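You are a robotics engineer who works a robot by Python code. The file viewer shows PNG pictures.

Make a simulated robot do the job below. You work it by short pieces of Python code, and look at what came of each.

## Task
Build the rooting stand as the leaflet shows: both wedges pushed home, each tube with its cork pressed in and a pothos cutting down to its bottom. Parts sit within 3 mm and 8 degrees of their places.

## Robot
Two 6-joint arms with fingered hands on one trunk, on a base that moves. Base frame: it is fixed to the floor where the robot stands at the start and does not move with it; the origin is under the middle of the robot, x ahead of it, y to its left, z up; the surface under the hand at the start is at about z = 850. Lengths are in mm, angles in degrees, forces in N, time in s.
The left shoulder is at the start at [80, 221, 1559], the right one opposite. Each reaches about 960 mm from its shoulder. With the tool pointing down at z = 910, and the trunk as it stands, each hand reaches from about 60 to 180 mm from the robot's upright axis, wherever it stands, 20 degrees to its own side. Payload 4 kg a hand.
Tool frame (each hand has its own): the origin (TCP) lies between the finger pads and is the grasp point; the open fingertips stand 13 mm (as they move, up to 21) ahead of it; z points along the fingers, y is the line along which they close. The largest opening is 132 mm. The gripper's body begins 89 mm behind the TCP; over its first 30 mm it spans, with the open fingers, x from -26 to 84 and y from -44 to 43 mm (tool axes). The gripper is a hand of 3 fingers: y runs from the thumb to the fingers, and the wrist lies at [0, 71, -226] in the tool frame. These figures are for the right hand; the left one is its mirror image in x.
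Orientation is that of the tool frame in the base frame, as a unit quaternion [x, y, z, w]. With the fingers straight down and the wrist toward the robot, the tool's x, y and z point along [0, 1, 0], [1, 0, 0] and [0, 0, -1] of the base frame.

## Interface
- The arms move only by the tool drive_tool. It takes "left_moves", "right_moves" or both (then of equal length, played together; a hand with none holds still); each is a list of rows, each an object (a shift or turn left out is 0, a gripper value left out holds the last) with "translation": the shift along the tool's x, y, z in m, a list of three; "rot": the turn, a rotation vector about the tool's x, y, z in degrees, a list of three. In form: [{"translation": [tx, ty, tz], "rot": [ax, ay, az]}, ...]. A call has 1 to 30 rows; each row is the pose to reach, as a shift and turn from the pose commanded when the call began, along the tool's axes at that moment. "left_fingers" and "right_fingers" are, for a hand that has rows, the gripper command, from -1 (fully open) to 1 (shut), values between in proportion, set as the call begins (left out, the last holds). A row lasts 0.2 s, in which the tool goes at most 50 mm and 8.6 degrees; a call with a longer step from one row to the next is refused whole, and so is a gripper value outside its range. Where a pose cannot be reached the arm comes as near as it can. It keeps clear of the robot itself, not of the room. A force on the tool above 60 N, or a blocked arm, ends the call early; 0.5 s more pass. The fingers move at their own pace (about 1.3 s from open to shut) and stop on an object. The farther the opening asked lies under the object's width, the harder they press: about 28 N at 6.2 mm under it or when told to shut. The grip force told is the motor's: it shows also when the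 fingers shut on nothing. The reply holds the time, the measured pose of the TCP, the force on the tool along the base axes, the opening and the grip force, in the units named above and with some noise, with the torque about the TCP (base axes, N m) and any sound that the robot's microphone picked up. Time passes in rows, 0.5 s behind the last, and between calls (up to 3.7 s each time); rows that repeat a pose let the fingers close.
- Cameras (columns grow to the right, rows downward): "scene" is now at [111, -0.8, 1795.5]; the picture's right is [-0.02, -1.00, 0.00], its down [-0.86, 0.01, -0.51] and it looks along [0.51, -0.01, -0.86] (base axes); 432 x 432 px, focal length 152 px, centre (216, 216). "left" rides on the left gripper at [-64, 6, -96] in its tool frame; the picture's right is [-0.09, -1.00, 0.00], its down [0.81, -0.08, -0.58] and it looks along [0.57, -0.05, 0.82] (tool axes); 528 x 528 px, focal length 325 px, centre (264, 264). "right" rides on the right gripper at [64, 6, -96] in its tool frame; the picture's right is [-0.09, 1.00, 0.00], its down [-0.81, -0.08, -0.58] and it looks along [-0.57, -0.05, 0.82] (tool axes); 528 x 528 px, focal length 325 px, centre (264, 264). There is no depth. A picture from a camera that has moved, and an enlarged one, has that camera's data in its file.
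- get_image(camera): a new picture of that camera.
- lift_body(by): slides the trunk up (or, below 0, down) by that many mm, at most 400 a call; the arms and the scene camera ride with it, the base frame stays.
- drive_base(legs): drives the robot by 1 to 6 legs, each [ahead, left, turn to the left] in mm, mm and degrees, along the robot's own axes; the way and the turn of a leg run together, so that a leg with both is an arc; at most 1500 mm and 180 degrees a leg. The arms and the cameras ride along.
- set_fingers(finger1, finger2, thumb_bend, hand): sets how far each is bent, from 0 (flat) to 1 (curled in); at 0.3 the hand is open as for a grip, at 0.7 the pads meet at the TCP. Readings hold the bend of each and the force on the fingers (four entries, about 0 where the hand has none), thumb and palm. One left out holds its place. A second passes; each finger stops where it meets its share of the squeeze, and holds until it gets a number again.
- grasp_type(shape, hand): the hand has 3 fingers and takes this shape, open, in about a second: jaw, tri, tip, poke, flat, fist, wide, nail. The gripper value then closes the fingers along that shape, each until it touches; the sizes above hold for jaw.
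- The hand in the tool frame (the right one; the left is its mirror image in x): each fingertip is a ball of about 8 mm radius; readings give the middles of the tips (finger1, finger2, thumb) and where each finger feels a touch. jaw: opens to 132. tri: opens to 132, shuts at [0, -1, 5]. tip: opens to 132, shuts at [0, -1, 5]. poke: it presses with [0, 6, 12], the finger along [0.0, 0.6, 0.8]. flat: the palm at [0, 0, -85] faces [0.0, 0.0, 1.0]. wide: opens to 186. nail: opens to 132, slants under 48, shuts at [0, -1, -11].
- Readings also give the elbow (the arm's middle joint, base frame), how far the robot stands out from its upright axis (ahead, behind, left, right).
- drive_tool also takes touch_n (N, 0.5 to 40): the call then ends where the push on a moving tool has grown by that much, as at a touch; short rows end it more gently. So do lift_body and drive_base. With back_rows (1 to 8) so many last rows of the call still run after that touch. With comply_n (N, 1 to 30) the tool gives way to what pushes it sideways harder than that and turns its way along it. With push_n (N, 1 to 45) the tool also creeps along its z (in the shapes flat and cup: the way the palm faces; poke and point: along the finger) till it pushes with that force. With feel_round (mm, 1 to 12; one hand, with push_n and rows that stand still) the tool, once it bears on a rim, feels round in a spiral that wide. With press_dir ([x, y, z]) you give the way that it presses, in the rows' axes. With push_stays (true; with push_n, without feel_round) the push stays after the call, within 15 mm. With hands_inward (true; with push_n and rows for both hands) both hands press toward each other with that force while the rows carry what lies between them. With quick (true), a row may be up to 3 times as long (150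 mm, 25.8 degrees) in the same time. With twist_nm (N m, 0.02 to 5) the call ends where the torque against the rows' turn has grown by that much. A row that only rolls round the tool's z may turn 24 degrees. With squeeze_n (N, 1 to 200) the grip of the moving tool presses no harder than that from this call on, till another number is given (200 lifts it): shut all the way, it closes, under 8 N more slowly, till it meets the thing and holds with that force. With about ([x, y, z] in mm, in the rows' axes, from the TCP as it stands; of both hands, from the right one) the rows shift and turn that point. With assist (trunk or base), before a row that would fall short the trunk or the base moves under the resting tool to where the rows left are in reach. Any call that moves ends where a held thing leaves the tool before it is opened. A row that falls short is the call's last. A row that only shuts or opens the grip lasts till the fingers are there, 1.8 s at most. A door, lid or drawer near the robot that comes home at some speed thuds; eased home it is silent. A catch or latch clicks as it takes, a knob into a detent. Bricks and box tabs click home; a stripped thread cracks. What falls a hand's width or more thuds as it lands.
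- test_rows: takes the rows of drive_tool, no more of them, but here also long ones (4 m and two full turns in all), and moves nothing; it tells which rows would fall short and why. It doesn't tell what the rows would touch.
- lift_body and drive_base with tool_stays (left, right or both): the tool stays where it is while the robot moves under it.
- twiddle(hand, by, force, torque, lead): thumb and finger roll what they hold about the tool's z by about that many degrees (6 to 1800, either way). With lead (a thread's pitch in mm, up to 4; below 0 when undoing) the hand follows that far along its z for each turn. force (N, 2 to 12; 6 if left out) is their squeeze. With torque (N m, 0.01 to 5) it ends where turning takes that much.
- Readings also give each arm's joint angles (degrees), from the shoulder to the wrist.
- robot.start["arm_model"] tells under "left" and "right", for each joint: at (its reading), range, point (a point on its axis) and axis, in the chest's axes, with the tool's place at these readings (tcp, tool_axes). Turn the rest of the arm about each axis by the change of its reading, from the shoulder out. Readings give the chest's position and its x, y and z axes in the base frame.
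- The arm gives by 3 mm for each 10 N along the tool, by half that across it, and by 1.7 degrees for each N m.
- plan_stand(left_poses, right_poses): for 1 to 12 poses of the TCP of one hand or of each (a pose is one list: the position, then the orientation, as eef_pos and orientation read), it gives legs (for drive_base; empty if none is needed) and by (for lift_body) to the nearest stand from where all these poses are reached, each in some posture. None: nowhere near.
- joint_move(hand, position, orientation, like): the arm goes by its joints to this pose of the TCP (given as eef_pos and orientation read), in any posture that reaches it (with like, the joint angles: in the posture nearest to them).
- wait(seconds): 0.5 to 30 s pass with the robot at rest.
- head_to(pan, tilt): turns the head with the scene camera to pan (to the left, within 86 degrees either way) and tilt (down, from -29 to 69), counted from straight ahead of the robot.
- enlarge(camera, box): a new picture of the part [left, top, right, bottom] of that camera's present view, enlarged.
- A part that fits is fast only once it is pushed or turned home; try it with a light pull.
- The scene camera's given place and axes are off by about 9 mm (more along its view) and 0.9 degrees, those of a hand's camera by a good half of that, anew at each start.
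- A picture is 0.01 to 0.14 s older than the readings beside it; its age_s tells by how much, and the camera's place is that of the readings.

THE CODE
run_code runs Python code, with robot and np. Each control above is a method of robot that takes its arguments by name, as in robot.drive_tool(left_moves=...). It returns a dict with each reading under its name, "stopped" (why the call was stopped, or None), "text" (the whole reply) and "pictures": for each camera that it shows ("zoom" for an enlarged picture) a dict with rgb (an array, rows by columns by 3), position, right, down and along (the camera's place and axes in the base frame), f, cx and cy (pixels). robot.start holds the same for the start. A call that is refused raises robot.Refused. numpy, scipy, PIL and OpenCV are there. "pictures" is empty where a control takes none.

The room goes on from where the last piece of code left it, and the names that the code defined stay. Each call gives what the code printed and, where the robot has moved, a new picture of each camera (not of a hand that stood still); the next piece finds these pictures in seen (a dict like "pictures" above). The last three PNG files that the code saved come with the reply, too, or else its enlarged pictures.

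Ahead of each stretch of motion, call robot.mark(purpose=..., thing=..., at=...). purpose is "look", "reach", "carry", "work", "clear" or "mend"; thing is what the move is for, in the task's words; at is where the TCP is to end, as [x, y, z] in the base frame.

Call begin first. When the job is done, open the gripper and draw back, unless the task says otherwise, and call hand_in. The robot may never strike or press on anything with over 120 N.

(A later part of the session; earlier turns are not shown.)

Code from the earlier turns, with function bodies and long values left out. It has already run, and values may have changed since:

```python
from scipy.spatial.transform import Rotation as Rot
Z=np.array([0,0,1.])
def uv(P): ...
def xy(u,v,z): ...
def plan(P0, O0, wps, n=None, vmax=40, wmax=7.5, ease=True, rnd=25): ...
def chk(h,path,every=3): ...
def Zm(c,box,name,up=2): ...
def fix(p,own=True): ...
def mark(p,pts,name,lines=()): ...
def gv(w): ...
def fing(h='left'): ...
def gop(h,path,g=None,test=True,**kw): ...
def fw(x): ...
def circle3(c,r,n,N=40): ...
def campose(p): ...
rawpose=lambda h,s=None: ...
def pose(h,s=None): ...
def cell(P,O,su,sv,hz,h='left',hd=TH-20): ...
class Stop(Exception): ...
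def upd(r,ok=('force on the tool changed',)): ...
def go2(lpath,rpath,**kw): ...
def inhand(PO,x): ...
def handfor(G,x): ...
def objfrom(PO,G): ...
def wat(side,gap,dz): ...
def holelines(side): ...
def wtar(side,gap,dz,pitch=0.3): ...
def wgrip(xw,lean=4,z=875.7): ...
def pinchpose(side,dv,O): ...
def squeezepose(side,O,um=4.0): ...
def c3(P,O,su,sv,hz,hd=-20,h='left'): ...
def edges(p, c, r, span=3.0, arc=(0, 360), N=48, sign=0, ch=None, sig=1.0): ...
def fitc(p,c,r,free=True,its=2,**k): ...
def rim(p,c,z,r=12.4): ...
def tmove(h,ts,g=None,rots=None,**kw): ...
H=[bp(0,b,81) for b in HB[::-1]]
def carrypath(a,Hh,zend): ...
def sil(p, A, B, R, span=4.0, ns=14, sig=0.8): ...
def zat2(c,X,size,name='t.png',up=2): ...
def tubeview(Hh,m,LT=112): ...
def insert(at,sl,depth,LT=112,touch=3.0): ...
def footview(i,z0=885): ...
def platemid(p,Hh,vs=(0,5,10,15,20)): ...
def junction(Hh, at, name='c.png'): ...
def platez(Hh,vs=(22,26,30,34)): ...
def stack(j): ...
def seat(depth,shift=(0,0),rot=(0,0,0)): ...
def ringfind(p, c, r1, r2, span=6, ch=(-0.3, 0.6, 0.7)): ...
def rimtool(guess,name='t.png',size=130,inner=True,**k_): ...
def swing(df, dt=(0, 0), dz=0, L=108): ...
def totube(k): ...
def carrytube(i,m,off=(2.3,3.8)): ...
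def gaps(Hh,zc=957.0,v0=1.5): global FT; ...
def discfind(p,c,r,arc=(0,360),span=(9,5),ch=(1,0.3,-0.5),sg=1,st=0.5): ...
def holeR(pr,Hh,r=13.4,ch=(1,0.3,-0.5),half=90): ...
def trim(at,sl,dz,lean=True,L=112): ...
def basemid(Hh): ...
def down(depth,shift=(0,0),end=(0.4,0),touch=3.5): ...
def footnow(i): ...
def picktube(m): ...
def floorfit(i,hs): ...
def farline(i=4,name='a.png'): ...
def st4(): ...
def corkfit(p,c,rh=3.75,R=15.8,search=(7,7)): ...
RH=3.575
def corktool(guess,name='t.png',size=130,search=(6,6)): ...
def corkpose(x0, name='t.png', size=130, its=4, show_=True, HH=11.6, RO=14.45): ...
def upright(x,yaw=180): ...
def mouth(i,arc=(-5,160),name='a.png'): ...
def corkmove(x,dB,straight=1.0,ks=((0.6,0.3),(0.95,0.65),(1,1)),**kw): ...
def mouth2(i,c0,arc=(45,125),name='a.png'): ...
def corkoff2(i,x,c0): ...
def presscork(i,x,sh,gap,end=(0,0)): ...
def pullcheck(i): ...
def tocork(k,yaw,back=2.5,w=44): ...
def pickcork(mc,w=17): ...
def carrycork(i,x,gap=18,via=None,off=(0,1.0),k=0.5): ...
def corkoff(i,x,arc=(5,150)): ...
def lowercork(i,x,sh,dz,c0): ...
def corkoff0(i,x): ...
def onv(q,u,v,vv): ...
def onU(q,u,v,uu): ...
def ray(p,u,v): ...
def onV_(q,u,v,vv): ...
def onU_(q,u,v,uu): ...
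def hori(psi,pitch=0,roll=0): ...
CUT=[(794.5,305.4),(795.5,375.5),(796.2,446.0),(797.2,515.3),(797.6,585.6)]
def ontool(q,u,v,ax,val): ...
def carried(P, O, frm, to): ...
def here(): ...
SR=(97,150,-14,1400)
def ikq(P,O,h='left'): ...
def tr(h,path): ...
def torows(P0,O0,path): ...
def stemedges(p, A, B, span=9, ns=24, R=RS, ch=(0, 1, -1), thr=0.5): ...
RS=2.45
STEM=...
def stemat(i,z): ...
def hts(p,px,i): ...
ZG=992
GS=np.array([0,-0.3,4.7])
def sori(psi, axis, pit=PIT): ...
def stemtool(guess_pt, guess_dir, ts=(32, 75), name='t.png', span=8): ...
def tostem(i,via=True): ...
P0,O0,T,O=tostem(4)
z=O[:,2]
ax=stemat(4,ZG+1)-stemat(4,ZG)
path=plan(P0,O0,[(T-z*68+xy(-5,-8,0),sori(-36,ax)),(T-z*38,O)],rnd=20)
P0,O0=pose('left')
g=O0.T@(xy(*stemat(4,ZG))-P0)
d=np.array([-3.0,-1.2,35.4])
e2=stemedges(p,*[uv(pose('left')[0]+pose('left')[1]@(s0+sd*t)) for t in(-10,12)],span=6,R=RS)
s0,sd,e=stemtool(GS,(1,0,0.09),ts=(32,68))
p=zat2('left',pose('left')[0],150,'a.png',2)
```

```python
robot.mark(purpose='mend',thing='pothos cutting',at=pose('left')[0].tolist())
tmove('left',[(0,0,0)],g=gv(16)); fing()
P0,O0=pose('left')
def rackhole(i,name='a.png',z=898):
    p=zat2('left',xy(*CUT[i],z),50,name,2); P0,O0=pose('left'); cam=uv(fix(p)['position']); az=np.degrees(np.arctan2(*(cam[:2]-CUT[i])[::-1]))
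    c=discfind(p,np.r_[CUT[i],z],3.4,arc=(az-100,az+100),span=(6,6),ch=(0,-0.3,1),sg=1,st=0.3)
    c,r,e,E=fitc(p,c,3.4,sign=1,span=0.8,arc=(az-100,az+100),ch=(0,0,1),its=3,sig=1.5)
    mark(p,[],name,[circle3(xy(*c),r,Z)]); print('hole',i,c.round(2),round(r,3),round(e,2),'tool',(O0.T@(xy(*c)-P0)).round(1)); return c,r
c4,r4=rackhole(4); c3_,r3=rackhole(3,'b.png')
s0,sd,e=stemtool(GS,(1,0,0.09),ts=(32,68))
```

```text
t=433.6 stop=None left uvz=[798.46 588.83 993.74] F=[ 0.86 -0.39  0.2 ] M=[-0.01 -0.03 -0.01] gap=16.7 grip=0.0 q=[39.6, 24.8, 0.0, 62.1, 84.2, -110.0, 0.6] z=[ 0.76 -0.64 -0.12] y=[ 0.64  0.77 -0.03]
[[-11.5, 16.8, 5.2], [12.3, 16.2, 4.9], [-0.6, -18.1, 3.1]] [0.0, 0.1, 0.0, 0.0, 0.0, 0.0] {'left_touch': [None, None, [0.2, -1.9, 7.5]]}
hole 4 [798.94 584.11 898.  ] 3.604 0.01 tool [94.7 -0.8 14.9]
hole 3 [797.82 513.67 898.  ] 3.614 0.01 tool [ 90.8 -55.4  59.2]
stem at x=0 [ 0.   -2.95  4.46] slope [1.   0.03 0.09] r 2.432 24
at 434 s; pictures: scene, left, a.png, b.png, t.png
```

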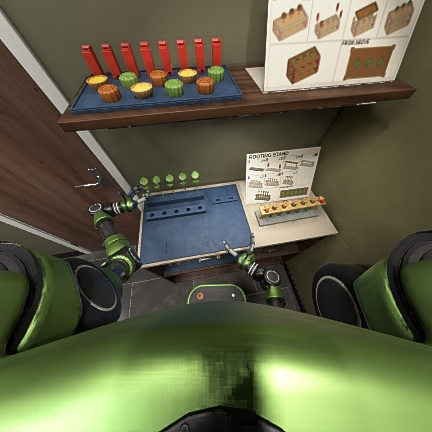

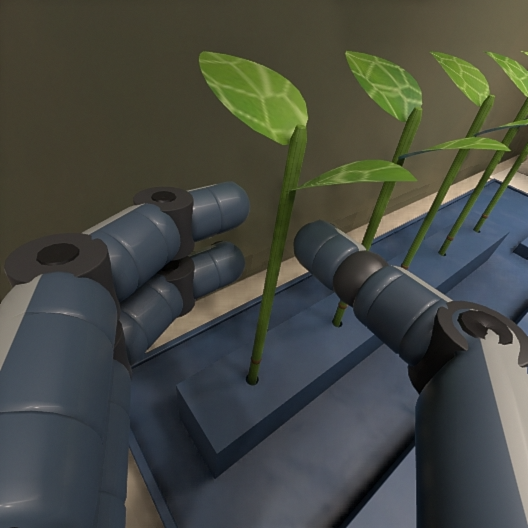

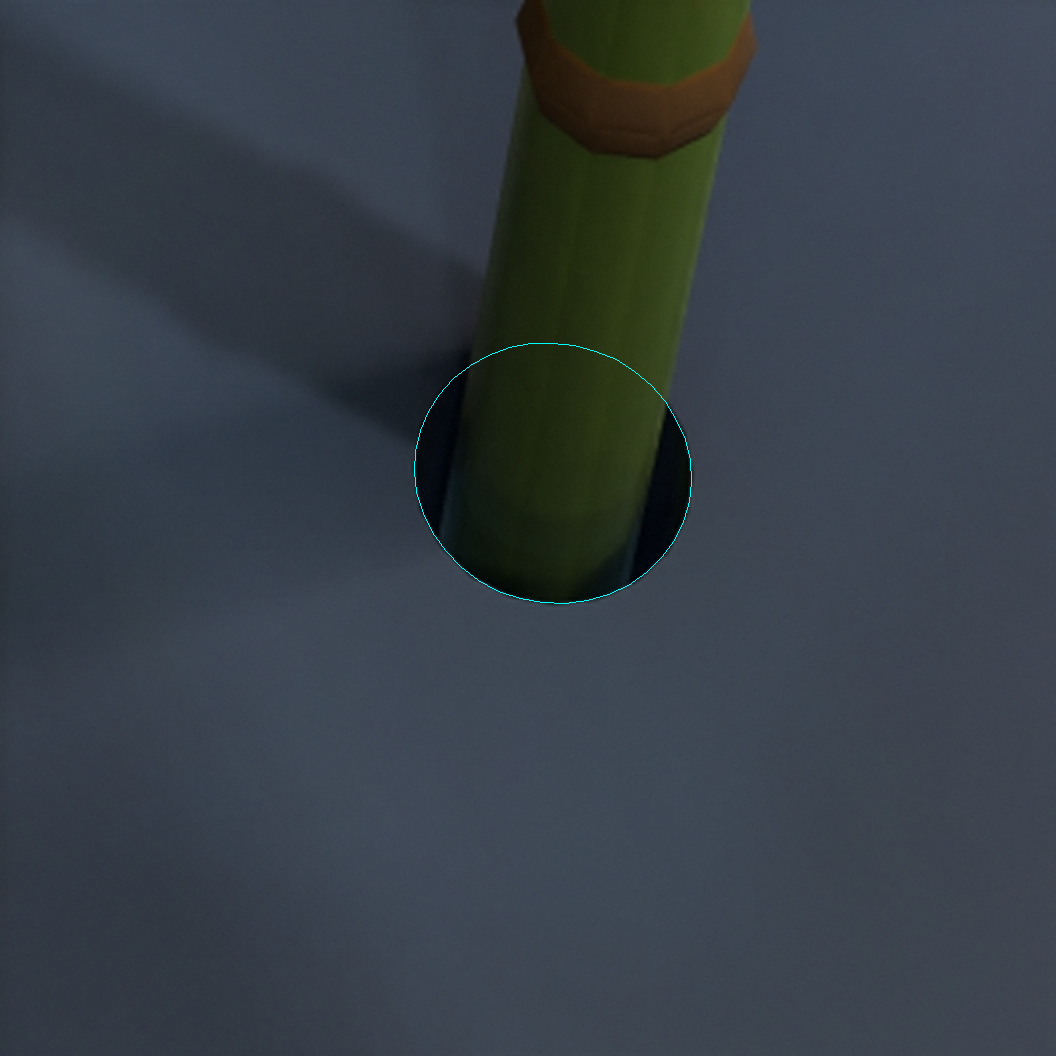

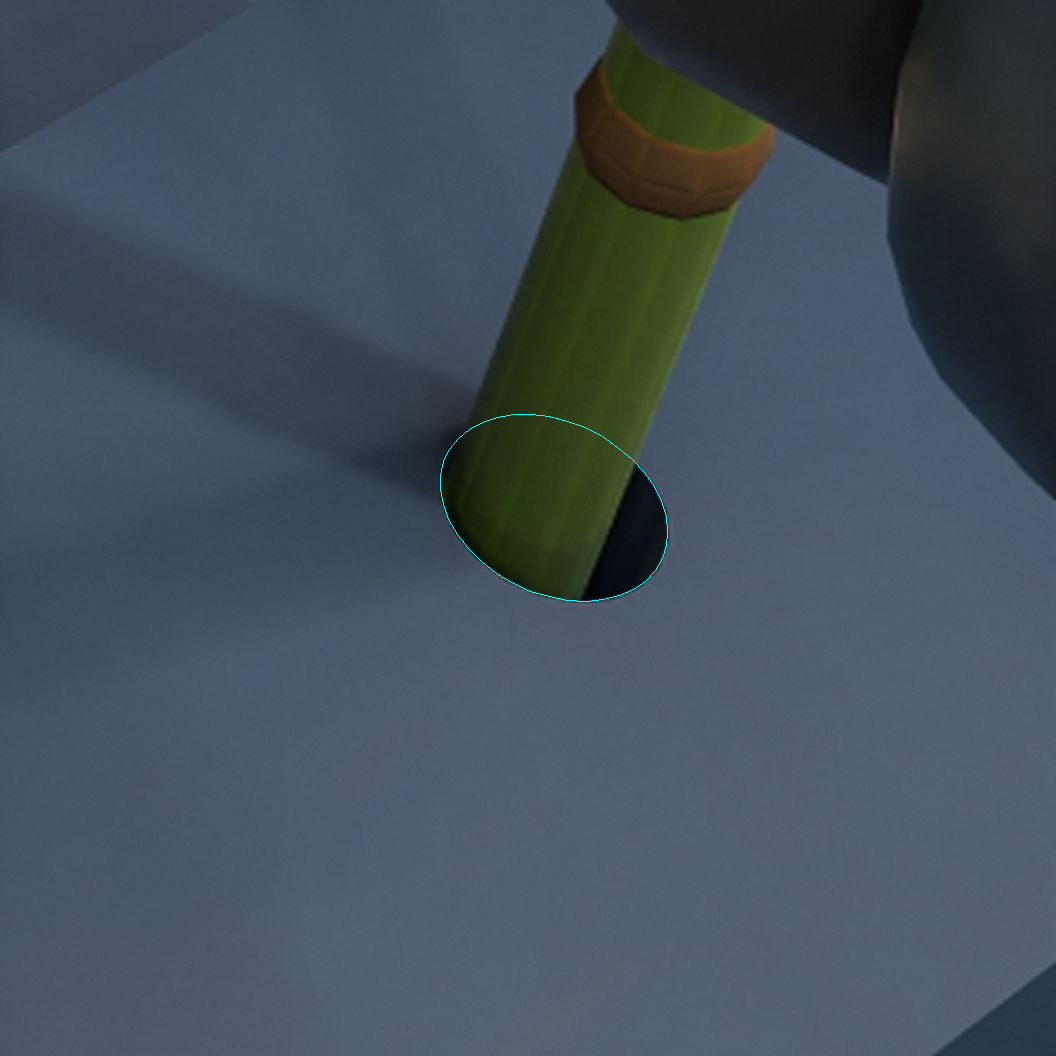

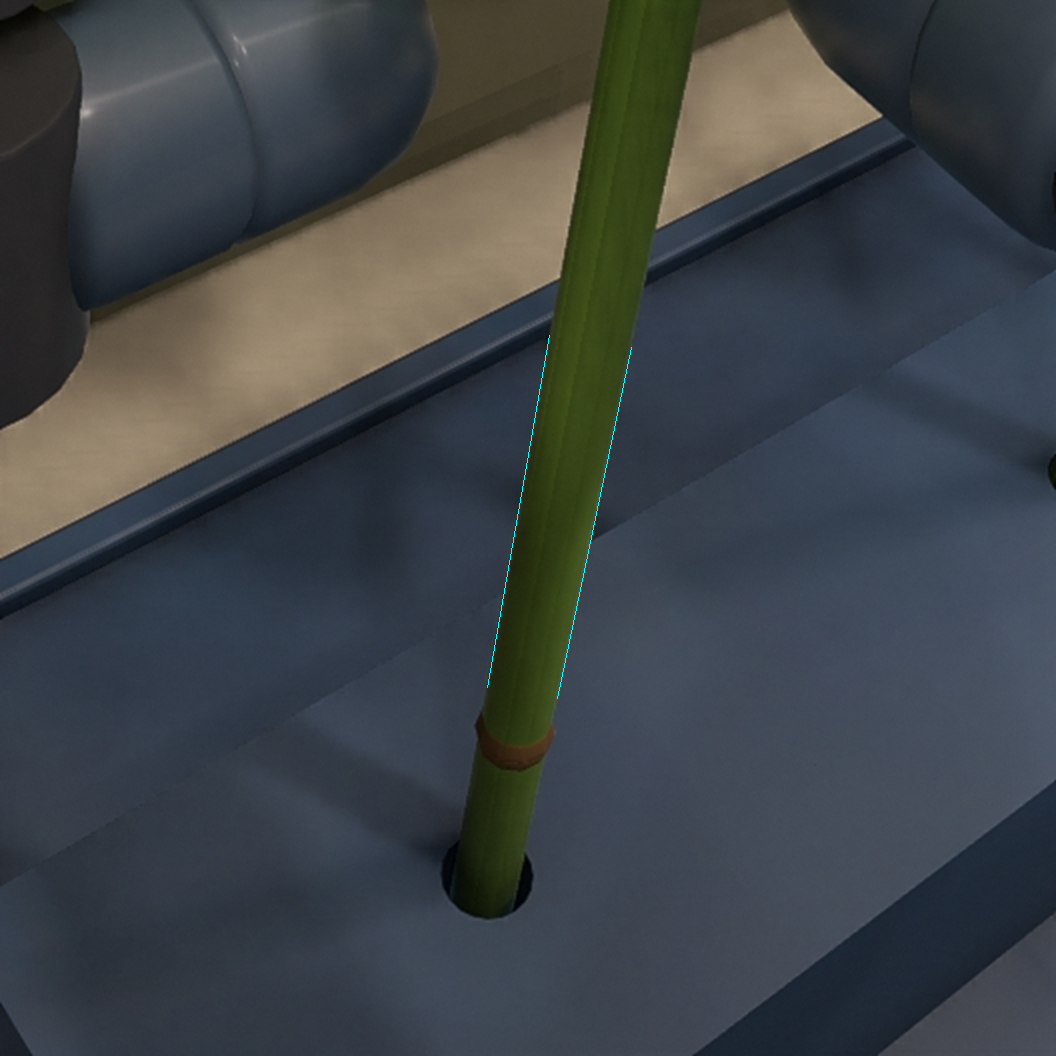

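```python
GS=np.array([0,-0.4,2.8])
tmove('left',[(0,-1.6,3.2),(0,-2.4,5.5)])
def holetool(i):
    c,r=rackhole(i); P0,O0=pose('left'); p=robot.get_image(camera='left')['pictures']['left']; p['cam']='left'; cam=uv(fix(p)['position'])
    c=cam+(c-cam)*RH/r; t=O0.T@(xy(*c)-P0); print('scaled',c.round(1),t.round(2)); return t
ht=holetool(4)
s0,sd,e=stemtool(GS,(1,0,0.08),ts=(32,68))
pY=Zm('left',[150,20,450,320],'c.png',2)
```

```text
t=434.4 stop=None left uvz=[799.67 586.06 993.58] F=[-0.07 -1.02 -0.3 ] M=[ 0.01 -0.03  0.  ] gap=16.1 grip=0.0 q=[39.0, 24.8, 0.0, 62.0, 84.2, -109.4, 0.6] z=[ 0.76 -0.64 -0.12] y=[ 0.64  0.77 -0.03]
hole 4 [797.95 585.86 898.  ] 3.617 0.01 tool [95.   1.2 10.4]
scaled [797.3 586.6 899.9] [93.23  1.24  9.21]
stem at x=0 [ 0.   -1.45  2.7 ] slope [1.   0.03 0.08] r 2.49 24
at 434 s; pictures: scene, left, a.png, t.png, c.png
```

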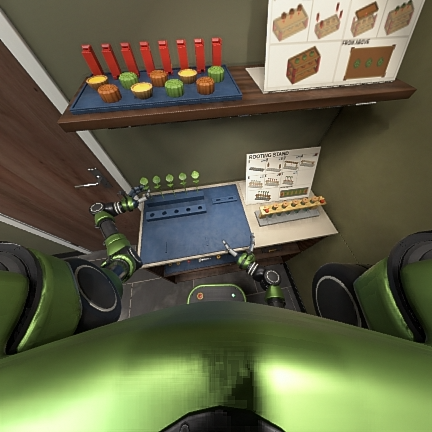

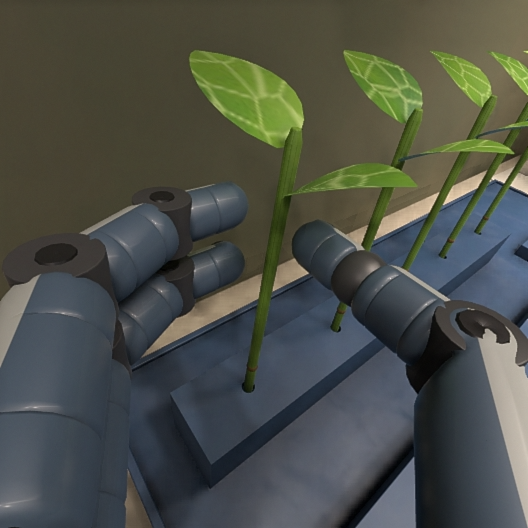

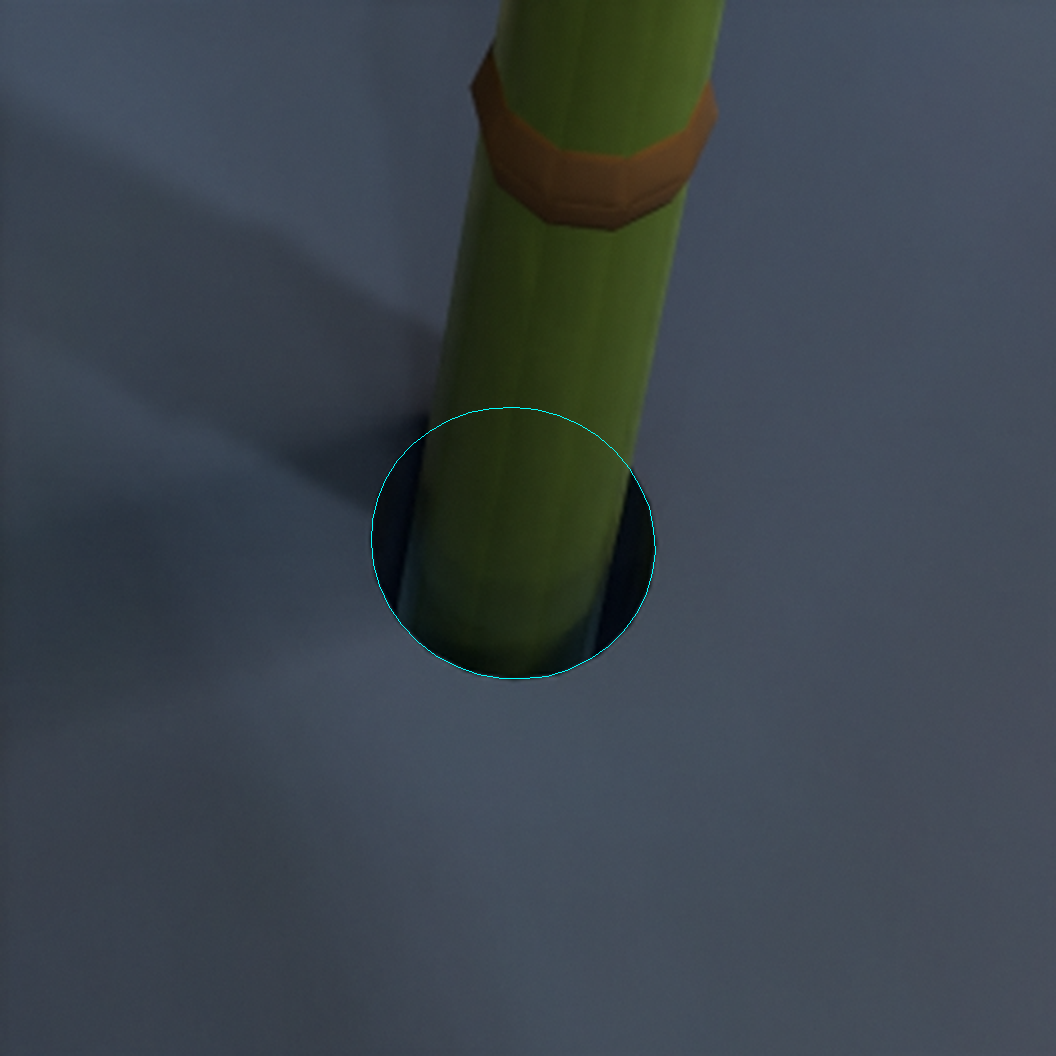

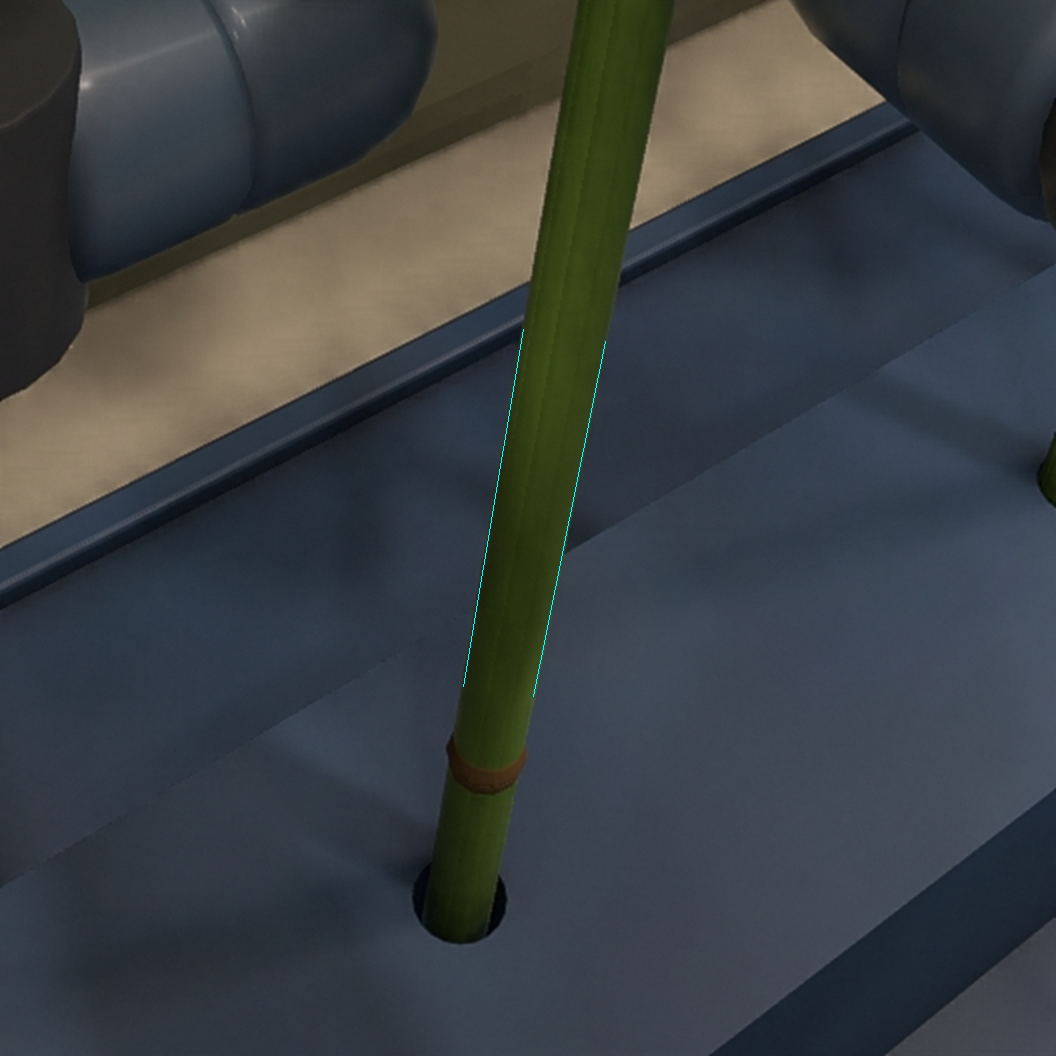

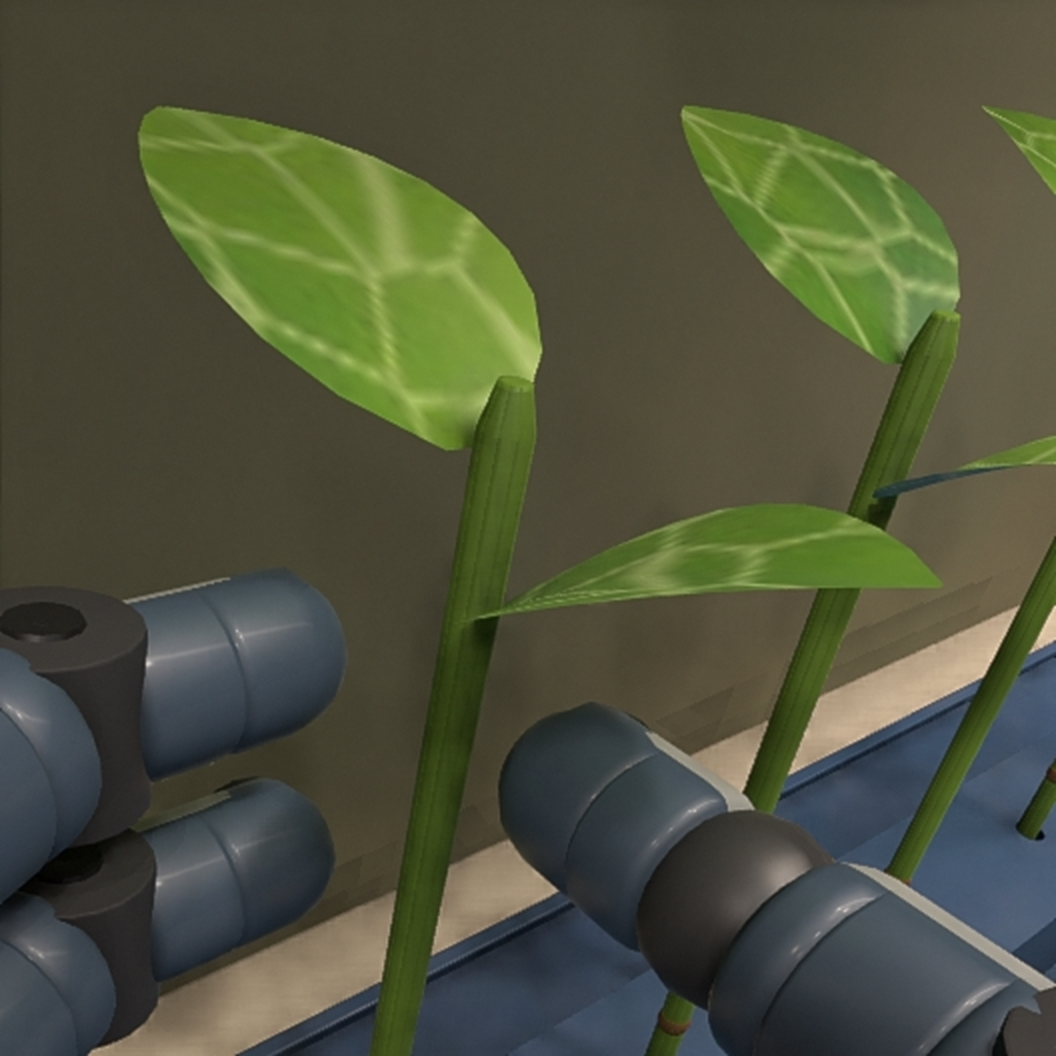

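```python
robot.mark(purpose='reach',thing='pothos cutting',at=pose('left')[0].tolist())
tmove('left',[(0,-0.8,1.2)],g=gv(10))
tmove('left',[(0,0,0)],g=gv(2.5)); fing()
s0,sd,e=stemtool(GS,(1,0,0.08),ts=(32,68))
pY=Zm('left',[150,20,450,320],'c.png',2)
```

```text
t=435.1 stop=None left uvz=[802.21 582.71 994.04] F=[-0.3   0.77 -0.1 ] M=[ 0.01 -0.04 -0.03] gap=11.0 grip=0.0 q=[38.7, 24.7, 0.0, 62.2, 84.3, -109.2, 0.7] z=[ 0.76 -0.64 -0.12] y=[ 0.64  0.76 -0.03]
t=436.2 stop=None left uvz=[802.16 582.78 994.03] F=[-0.19 -0.13 -0.3 ] M=[ 0.02 -0.02 -0.02] gap=3.0 grip=7.4 q=[38.7, 24.7, 0.0, 62.1, 84.3, -109.2, 0.7] z=[ 0.76 -0.64 -0.12] y=[ 0.64  0.76 -0.03]
[[-11.3, 8.1, 5.6], [12.0, 8.2, 4.5], [-0.2, -8.9, 2.5]] [3.5, 3.0, 0.0, 0.0, 6.8, 0.1] {'left_touch': [[-10.8, 2.6, 2.8], [12.2, 3.5, 4.5], [0.0, -2.2, 3.0]]}
stem at x=0 [0.   0.83 2.91] slope [1.   0.02 0.08] r 2.599 24
at 436 s; pictures: scene, left, t.png, c.png
```

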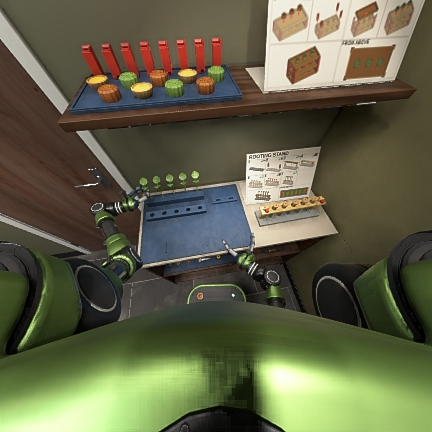

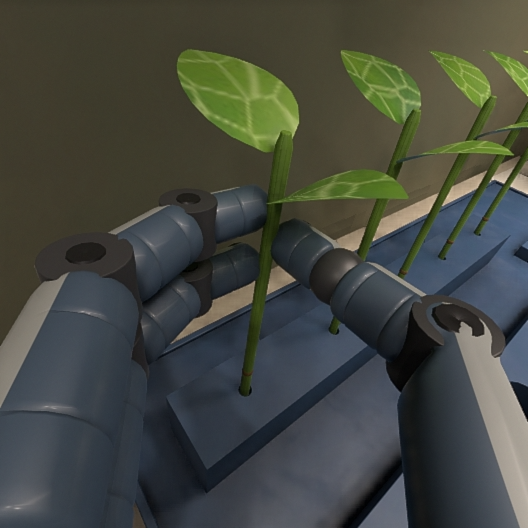

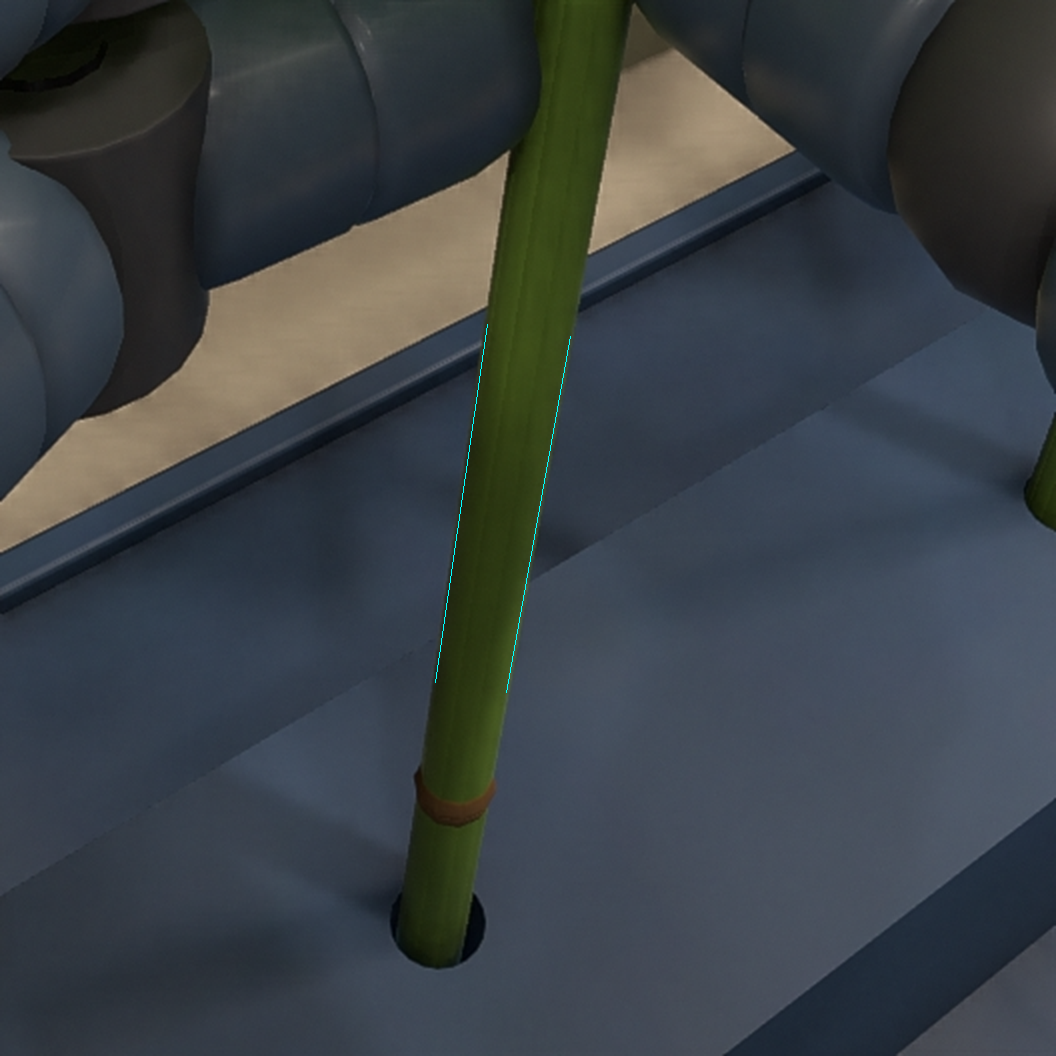

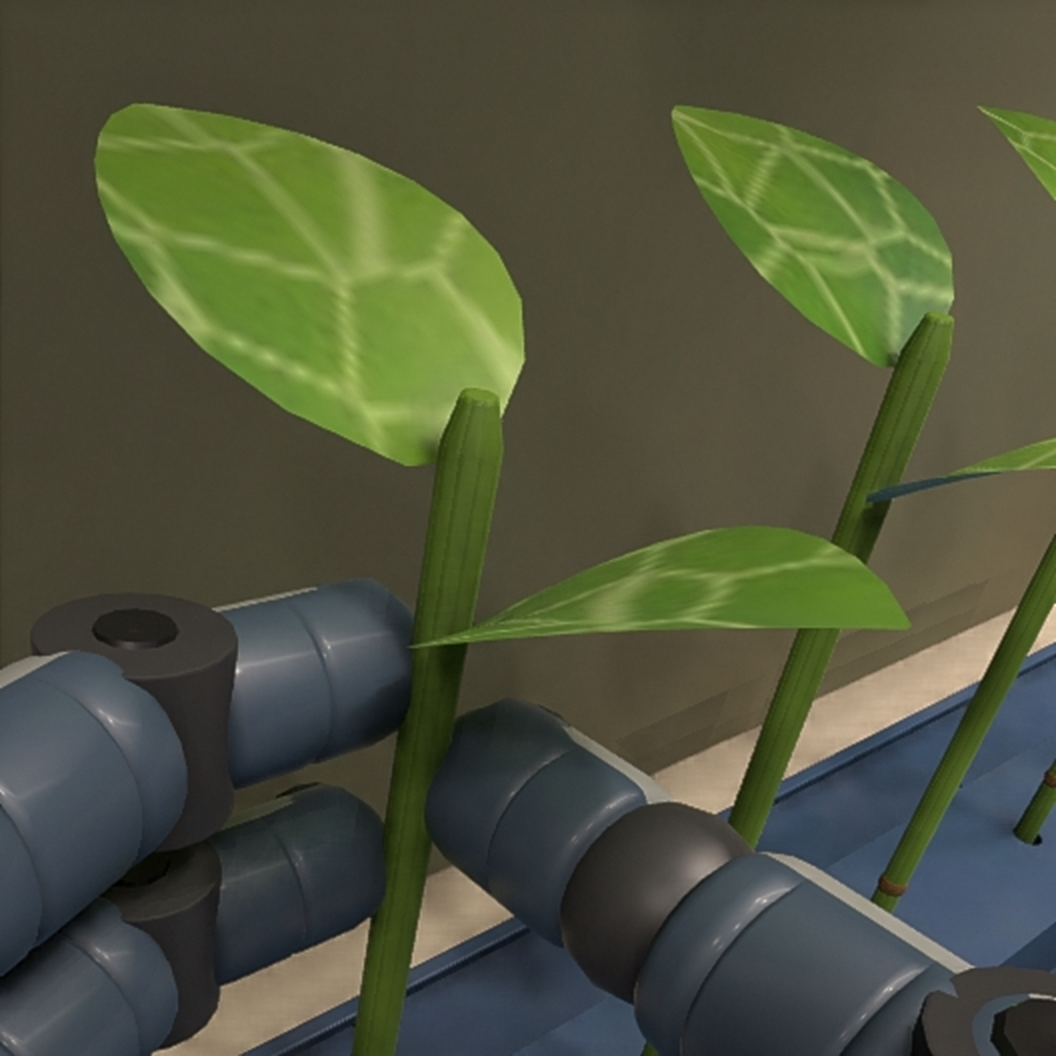

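```python
robot.mark(purpose='carry',thing='pothos cutting',at=xy(H[0][0],H[0][1],1012).tolist())
up=np.array([-1,-0.012,-0.085])
tmove('left',[up*4,up*14,up*28,up*42,up*52]); fing()
P0,O0=pose('left')
s0,sd,e=stemtool(GS,(1,0.02,0.07),ts=(32,68))
p=zat2('left',P0+O0@(s0+sd*125),70,'a.png',2)
```

```text
t=437.7 stop=None left uvz=[ 802.62  579.95 1046.8 ] F=[-0.67 -0.29  0.4 ] M=[0.01 0.01 0.  ] gap=2.4 grip=6.8 q=[38.5, 24.0, 0.0, 72.1, 87.5, -109.6, 10.5] z=[ 0.76 -0.64 -0.12] y=[ 0.64  0.77 -0.03]
[[-11.3, 8.1, 5.6], [12.0, 8.2, 4.5], [-0.2, -8.9, 2.5]] [3.0, 3.0, 0.0, 0.1, 6.6, 0.1] {'left_touch': [[-10.8, 2.3, 2.8], [11.9, 3.8, 4.3], [-0.8, -1.8, 3.1]]}
stem at x=0 [0.   0.77 2.92] slope [1.   0.01 0.07] r 2.479 22
at 438 s; pictures: scene, left, t.png, a.png
```

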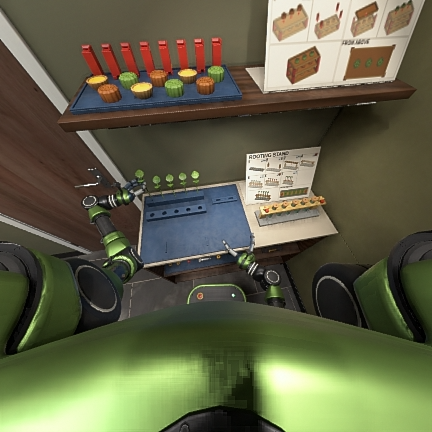

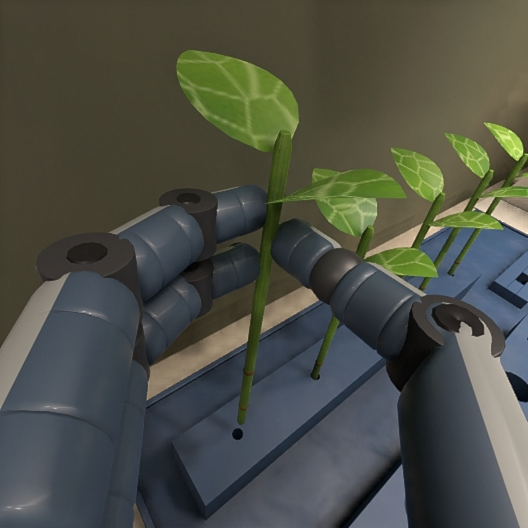

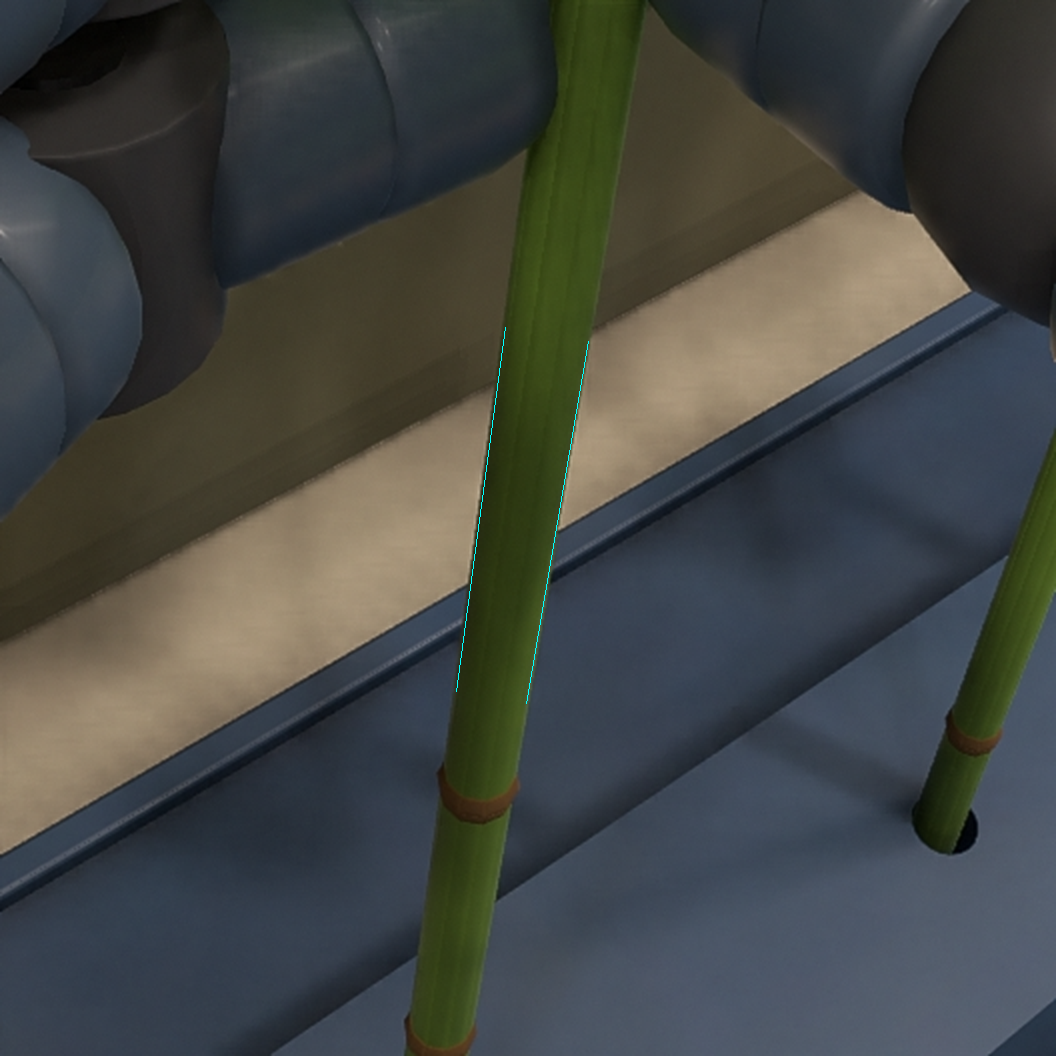

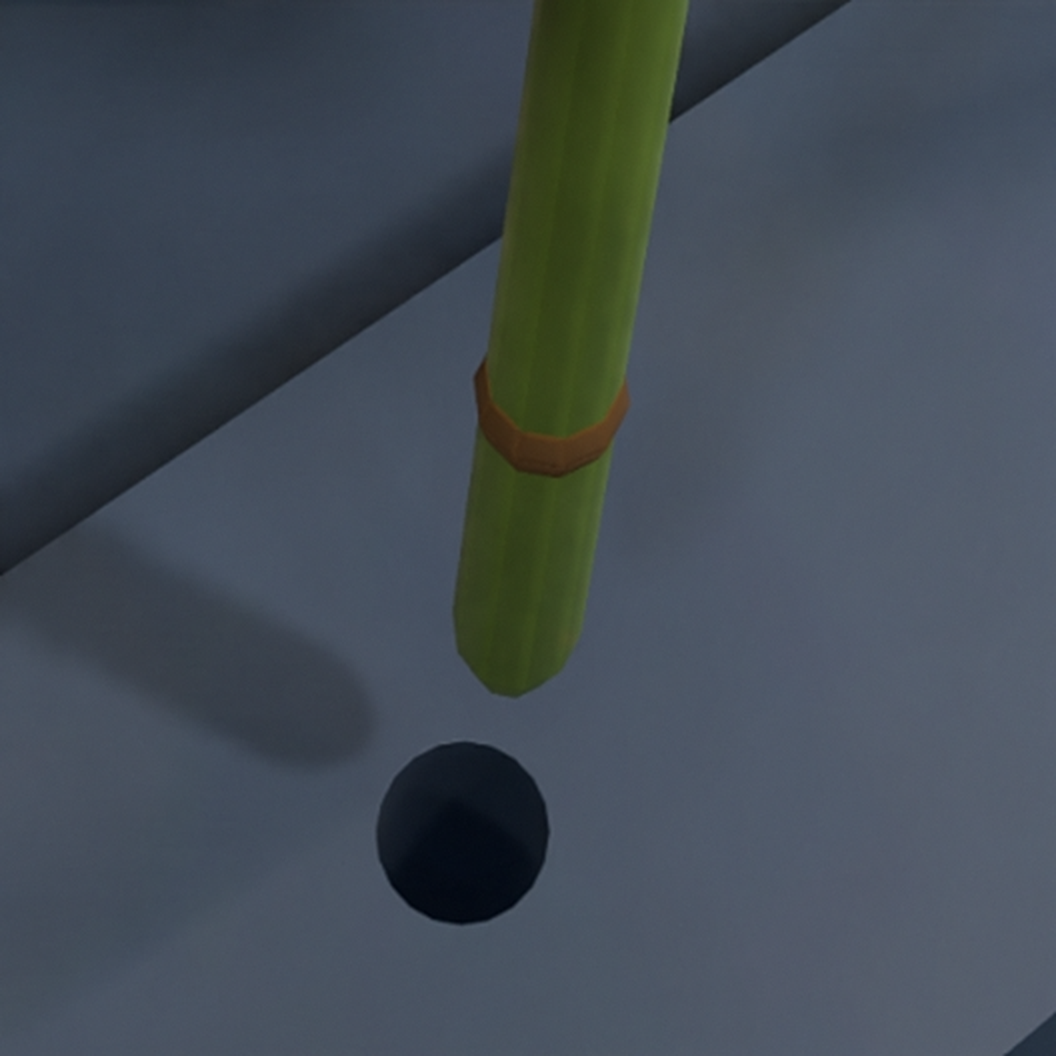

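```python
def trays(p,px):
    P0,O0=pose('left'); o,d=ray(fix(p),*px); return O0.T@(o-P0),O0.T@d
def online(p,px,s0,sd):
    o,d=trays(p,px); t=np.linalg.lstsq(np.stack([sd,-d],1),o-s0,rcond=None)[0]; return t[0],np.linalg.norm(s0+sd*t[0]-o-d*t[1])
s0=np.array([0,0.77,2.2]); sd=np.array([1,0.012,0.055])
print('foot',online(p,(513,680),s0,sd),'node',online(p,(553,405),s0,sd))
pY=Zm('left',[150,20,450,320],'c.png',2)
def leafyaw(p,tip,top,s0,sd,rad=37.6,below=3.0):
    tt,_=online(p,top,s0,sd); a=sd/np.linalg.norm(sd); o,d=trays(p,tip); s=np.arange(40,200,0.1); X=o+s[:,None]*d-s0; h=X@a; rv=X-h[:,None]*a
    r=np.linalg.norm(rv,axis=1); j=np.where(np.diff(np.sign(r-rad)))[0]
    j2=np.abs(h-(tt+below)).argmin()
    print('top',round(tt,1),'by radius',[(round(np.degrees(np.arctan2(-rv[k,1],-rv[k,2])),1),round(h[k]-tt,1)) for k in j],'by height',round(np.degrees(np.arctan2(-rv[j2,1],-rv[j2,2])),1),round(r[j2],1))
leafyaw(pY,(900,630),(477,398),s0,sd)
pZ=zat2('scene',pose('left')[0],40,'b.png',2)
```

```text
foot (np.float64(131.2706854870099), np.float64(0.47719214530171855)) node (np.float64(109.941162605592), np.float64(0.4748638363743619))
top -37.7 by radius [(np.float64(45.2), np.float64(3.4)), (np.float64(79.4), np.float64(12.2))] by height 43.9 37.9
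at 438 s; pictures: c.png, b.png
```

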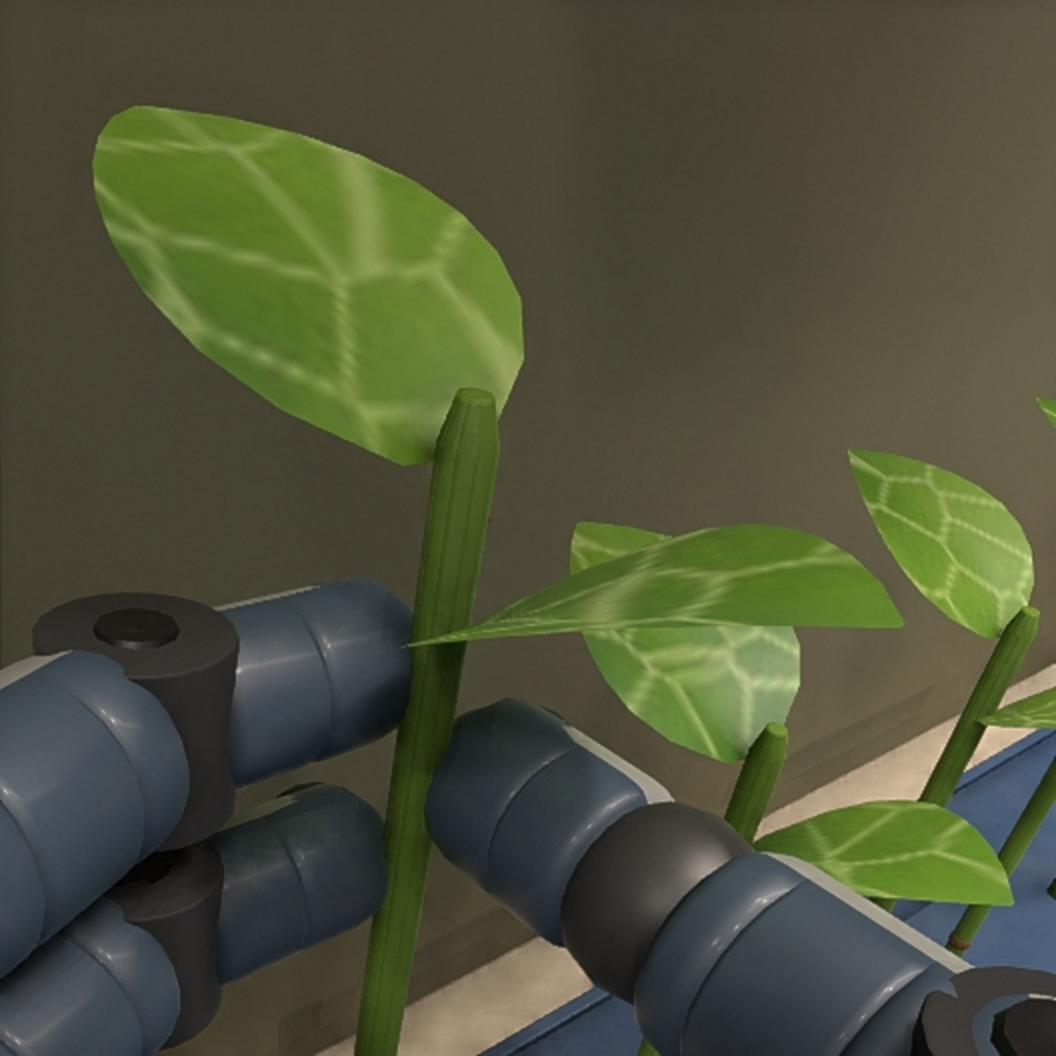

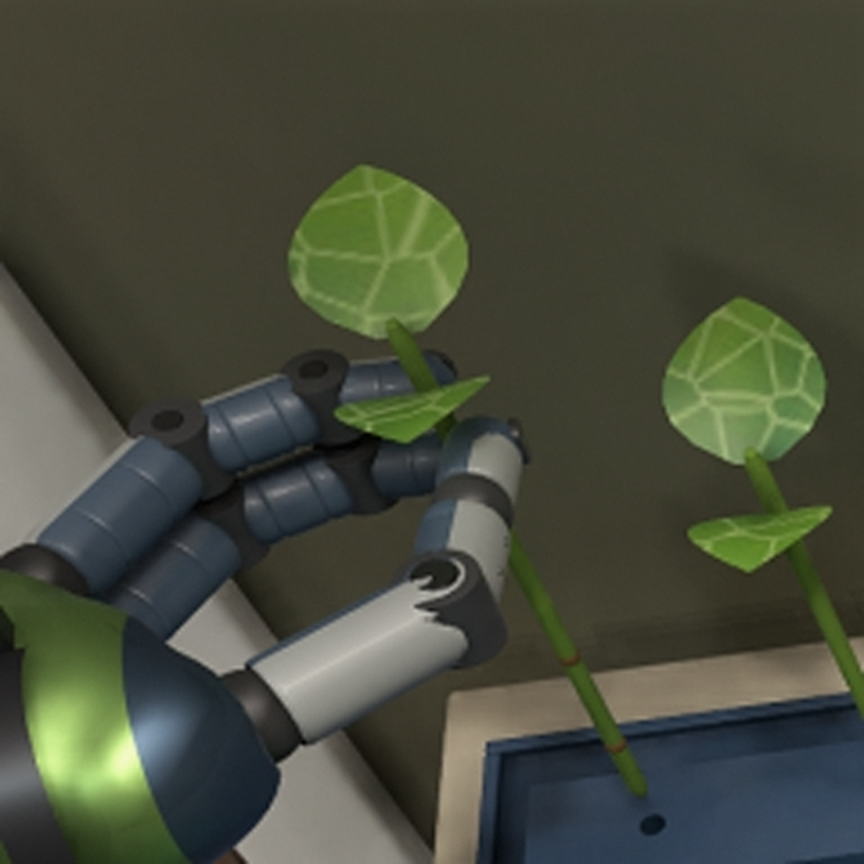

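```python
def rori(yaw,up):
    z=xy(np.cos(np.radians(yaw))*np.cos(np.radians(up)),np.sin(np.radians(yaw))*np.cos(np.radians(up)),np.sin(np.radians(up))); x=np.array([0,0,1.])-z*z[2]; x/=np.linalg.norm(x)
    return np.stack([x,np.cross(z,x),z],1)
def placeori(sd,psi):
    # hand pose in which the held stem hangs plumb
    O=hori(psi); a=O@(sd/np.linalg.norm(sd)); return Rot.from_rotvec(np.cross(a,[0,0,-1.])).as_matrix()@O
ZC=985.0; LF=132.0
def overhole(i,s0,sd,psi,gap,off=(0,0)):
    O=placeori(sd,psi); return xy(H[i][0]+off[0],H[i][1]+off[1],ZC+gap)-O@(s0+sd*LF),O
psi=-44.5
T,O=overhole(0,s0,sd,psi,36,(0,45)); Pl,Ol=carried(uv(T),O,SR,here()); print(uv(T),Pl)
Pr,Or=carried((402,-255,945),rori(-10,12),SR,here()); print(Pr)
P0,O0=pose('left'); a=uv(P0)
lp=plan(P0,O0,[(xy(a[0]-45,a[1]-15,a[2]+30),placeori(sd,-38)),(xy(680,440,1125),placeori(sd,-36)),(xy(*Pl),Ol)],vmax=42,rnd=30)
rp=plan(*pose('right'),[(xy(*Pr),Or)],n=len(lp)); print(len(lp)); chk('left',lp,4)
print(robot.test_rows(left_moves=torows(*pose('left'),lp),right_moves=torows(*pose('right'),rp))['text'][:500])
print(ikq(Pr,Or,'right')[0].round())
for g in (12,-105):
    T,O=overhole(0,s0,sd,psi,g); print(c3(uv(T),O,SR[0],SR[1],SR[3],SR[2]))
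```

```text
[ 569.23 -268.81 1153.34] [ 599.25  -61.97 1155.14]
[431.45 -61.62 946.8 ]
19
0 [ 791.  576. 1055.] wrist [ 663.  774. 1077.] D615 [  38.   22.   75.   88. -109.   11.]
4 [ 699.  470. 1113.] wrist [ 560.  661. 1125.] D470 [ 31.   2. 111.  91. -98.  25.]
8 [ 660.  313. 1133.] wrist [ 522.  505. 1144.] D409 [  6.  -7. 123.  81. -77.  30.]
12 [ 633.  150. 1142.] wrist [ 500.  345. 1154.] D424 [-22.  -2. 120.  65. -55.  39.]
16 [ 607.  -13. 1152.] wrist [ 478.  185. 1164.] D495 [-42.  11. 105.  49. -40.  51.]
18 [ 599.  -62. 1155.] wrist [ 472.  137. 1167.] D524 [-46.  16.  99.  45. -36.  53.]
right hand would fall short: row 2, 3, 4, 5, 6, 7, 8, 9, 10, 11, 12, 13, 14, 15, 16, 17, 18, 19 (row 2: the arm would meet the robot's body; short by 4.0 mm and 0.0 degrees; another posture of the arm reaches the last pose; with assist the robot looks for a place from which the rows are in reach)
left fingertips at the last pose, as now bent (base frame): [[598.0, -138.0, 1166.0], [597.0, -137.0, 1142.0], [583.0, -148.0, 1155.0]]
right fingertips at the last pose, as now bent (base frame): [[404
[  61.  -22.    0.   94.   94. -107.  -24.]
D572 [-48, 21, 87, 49, -30, 47] ok
D634 [-48, 20, 69, 86, -22, 6] ok
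at 438 s; pictures: scene
```

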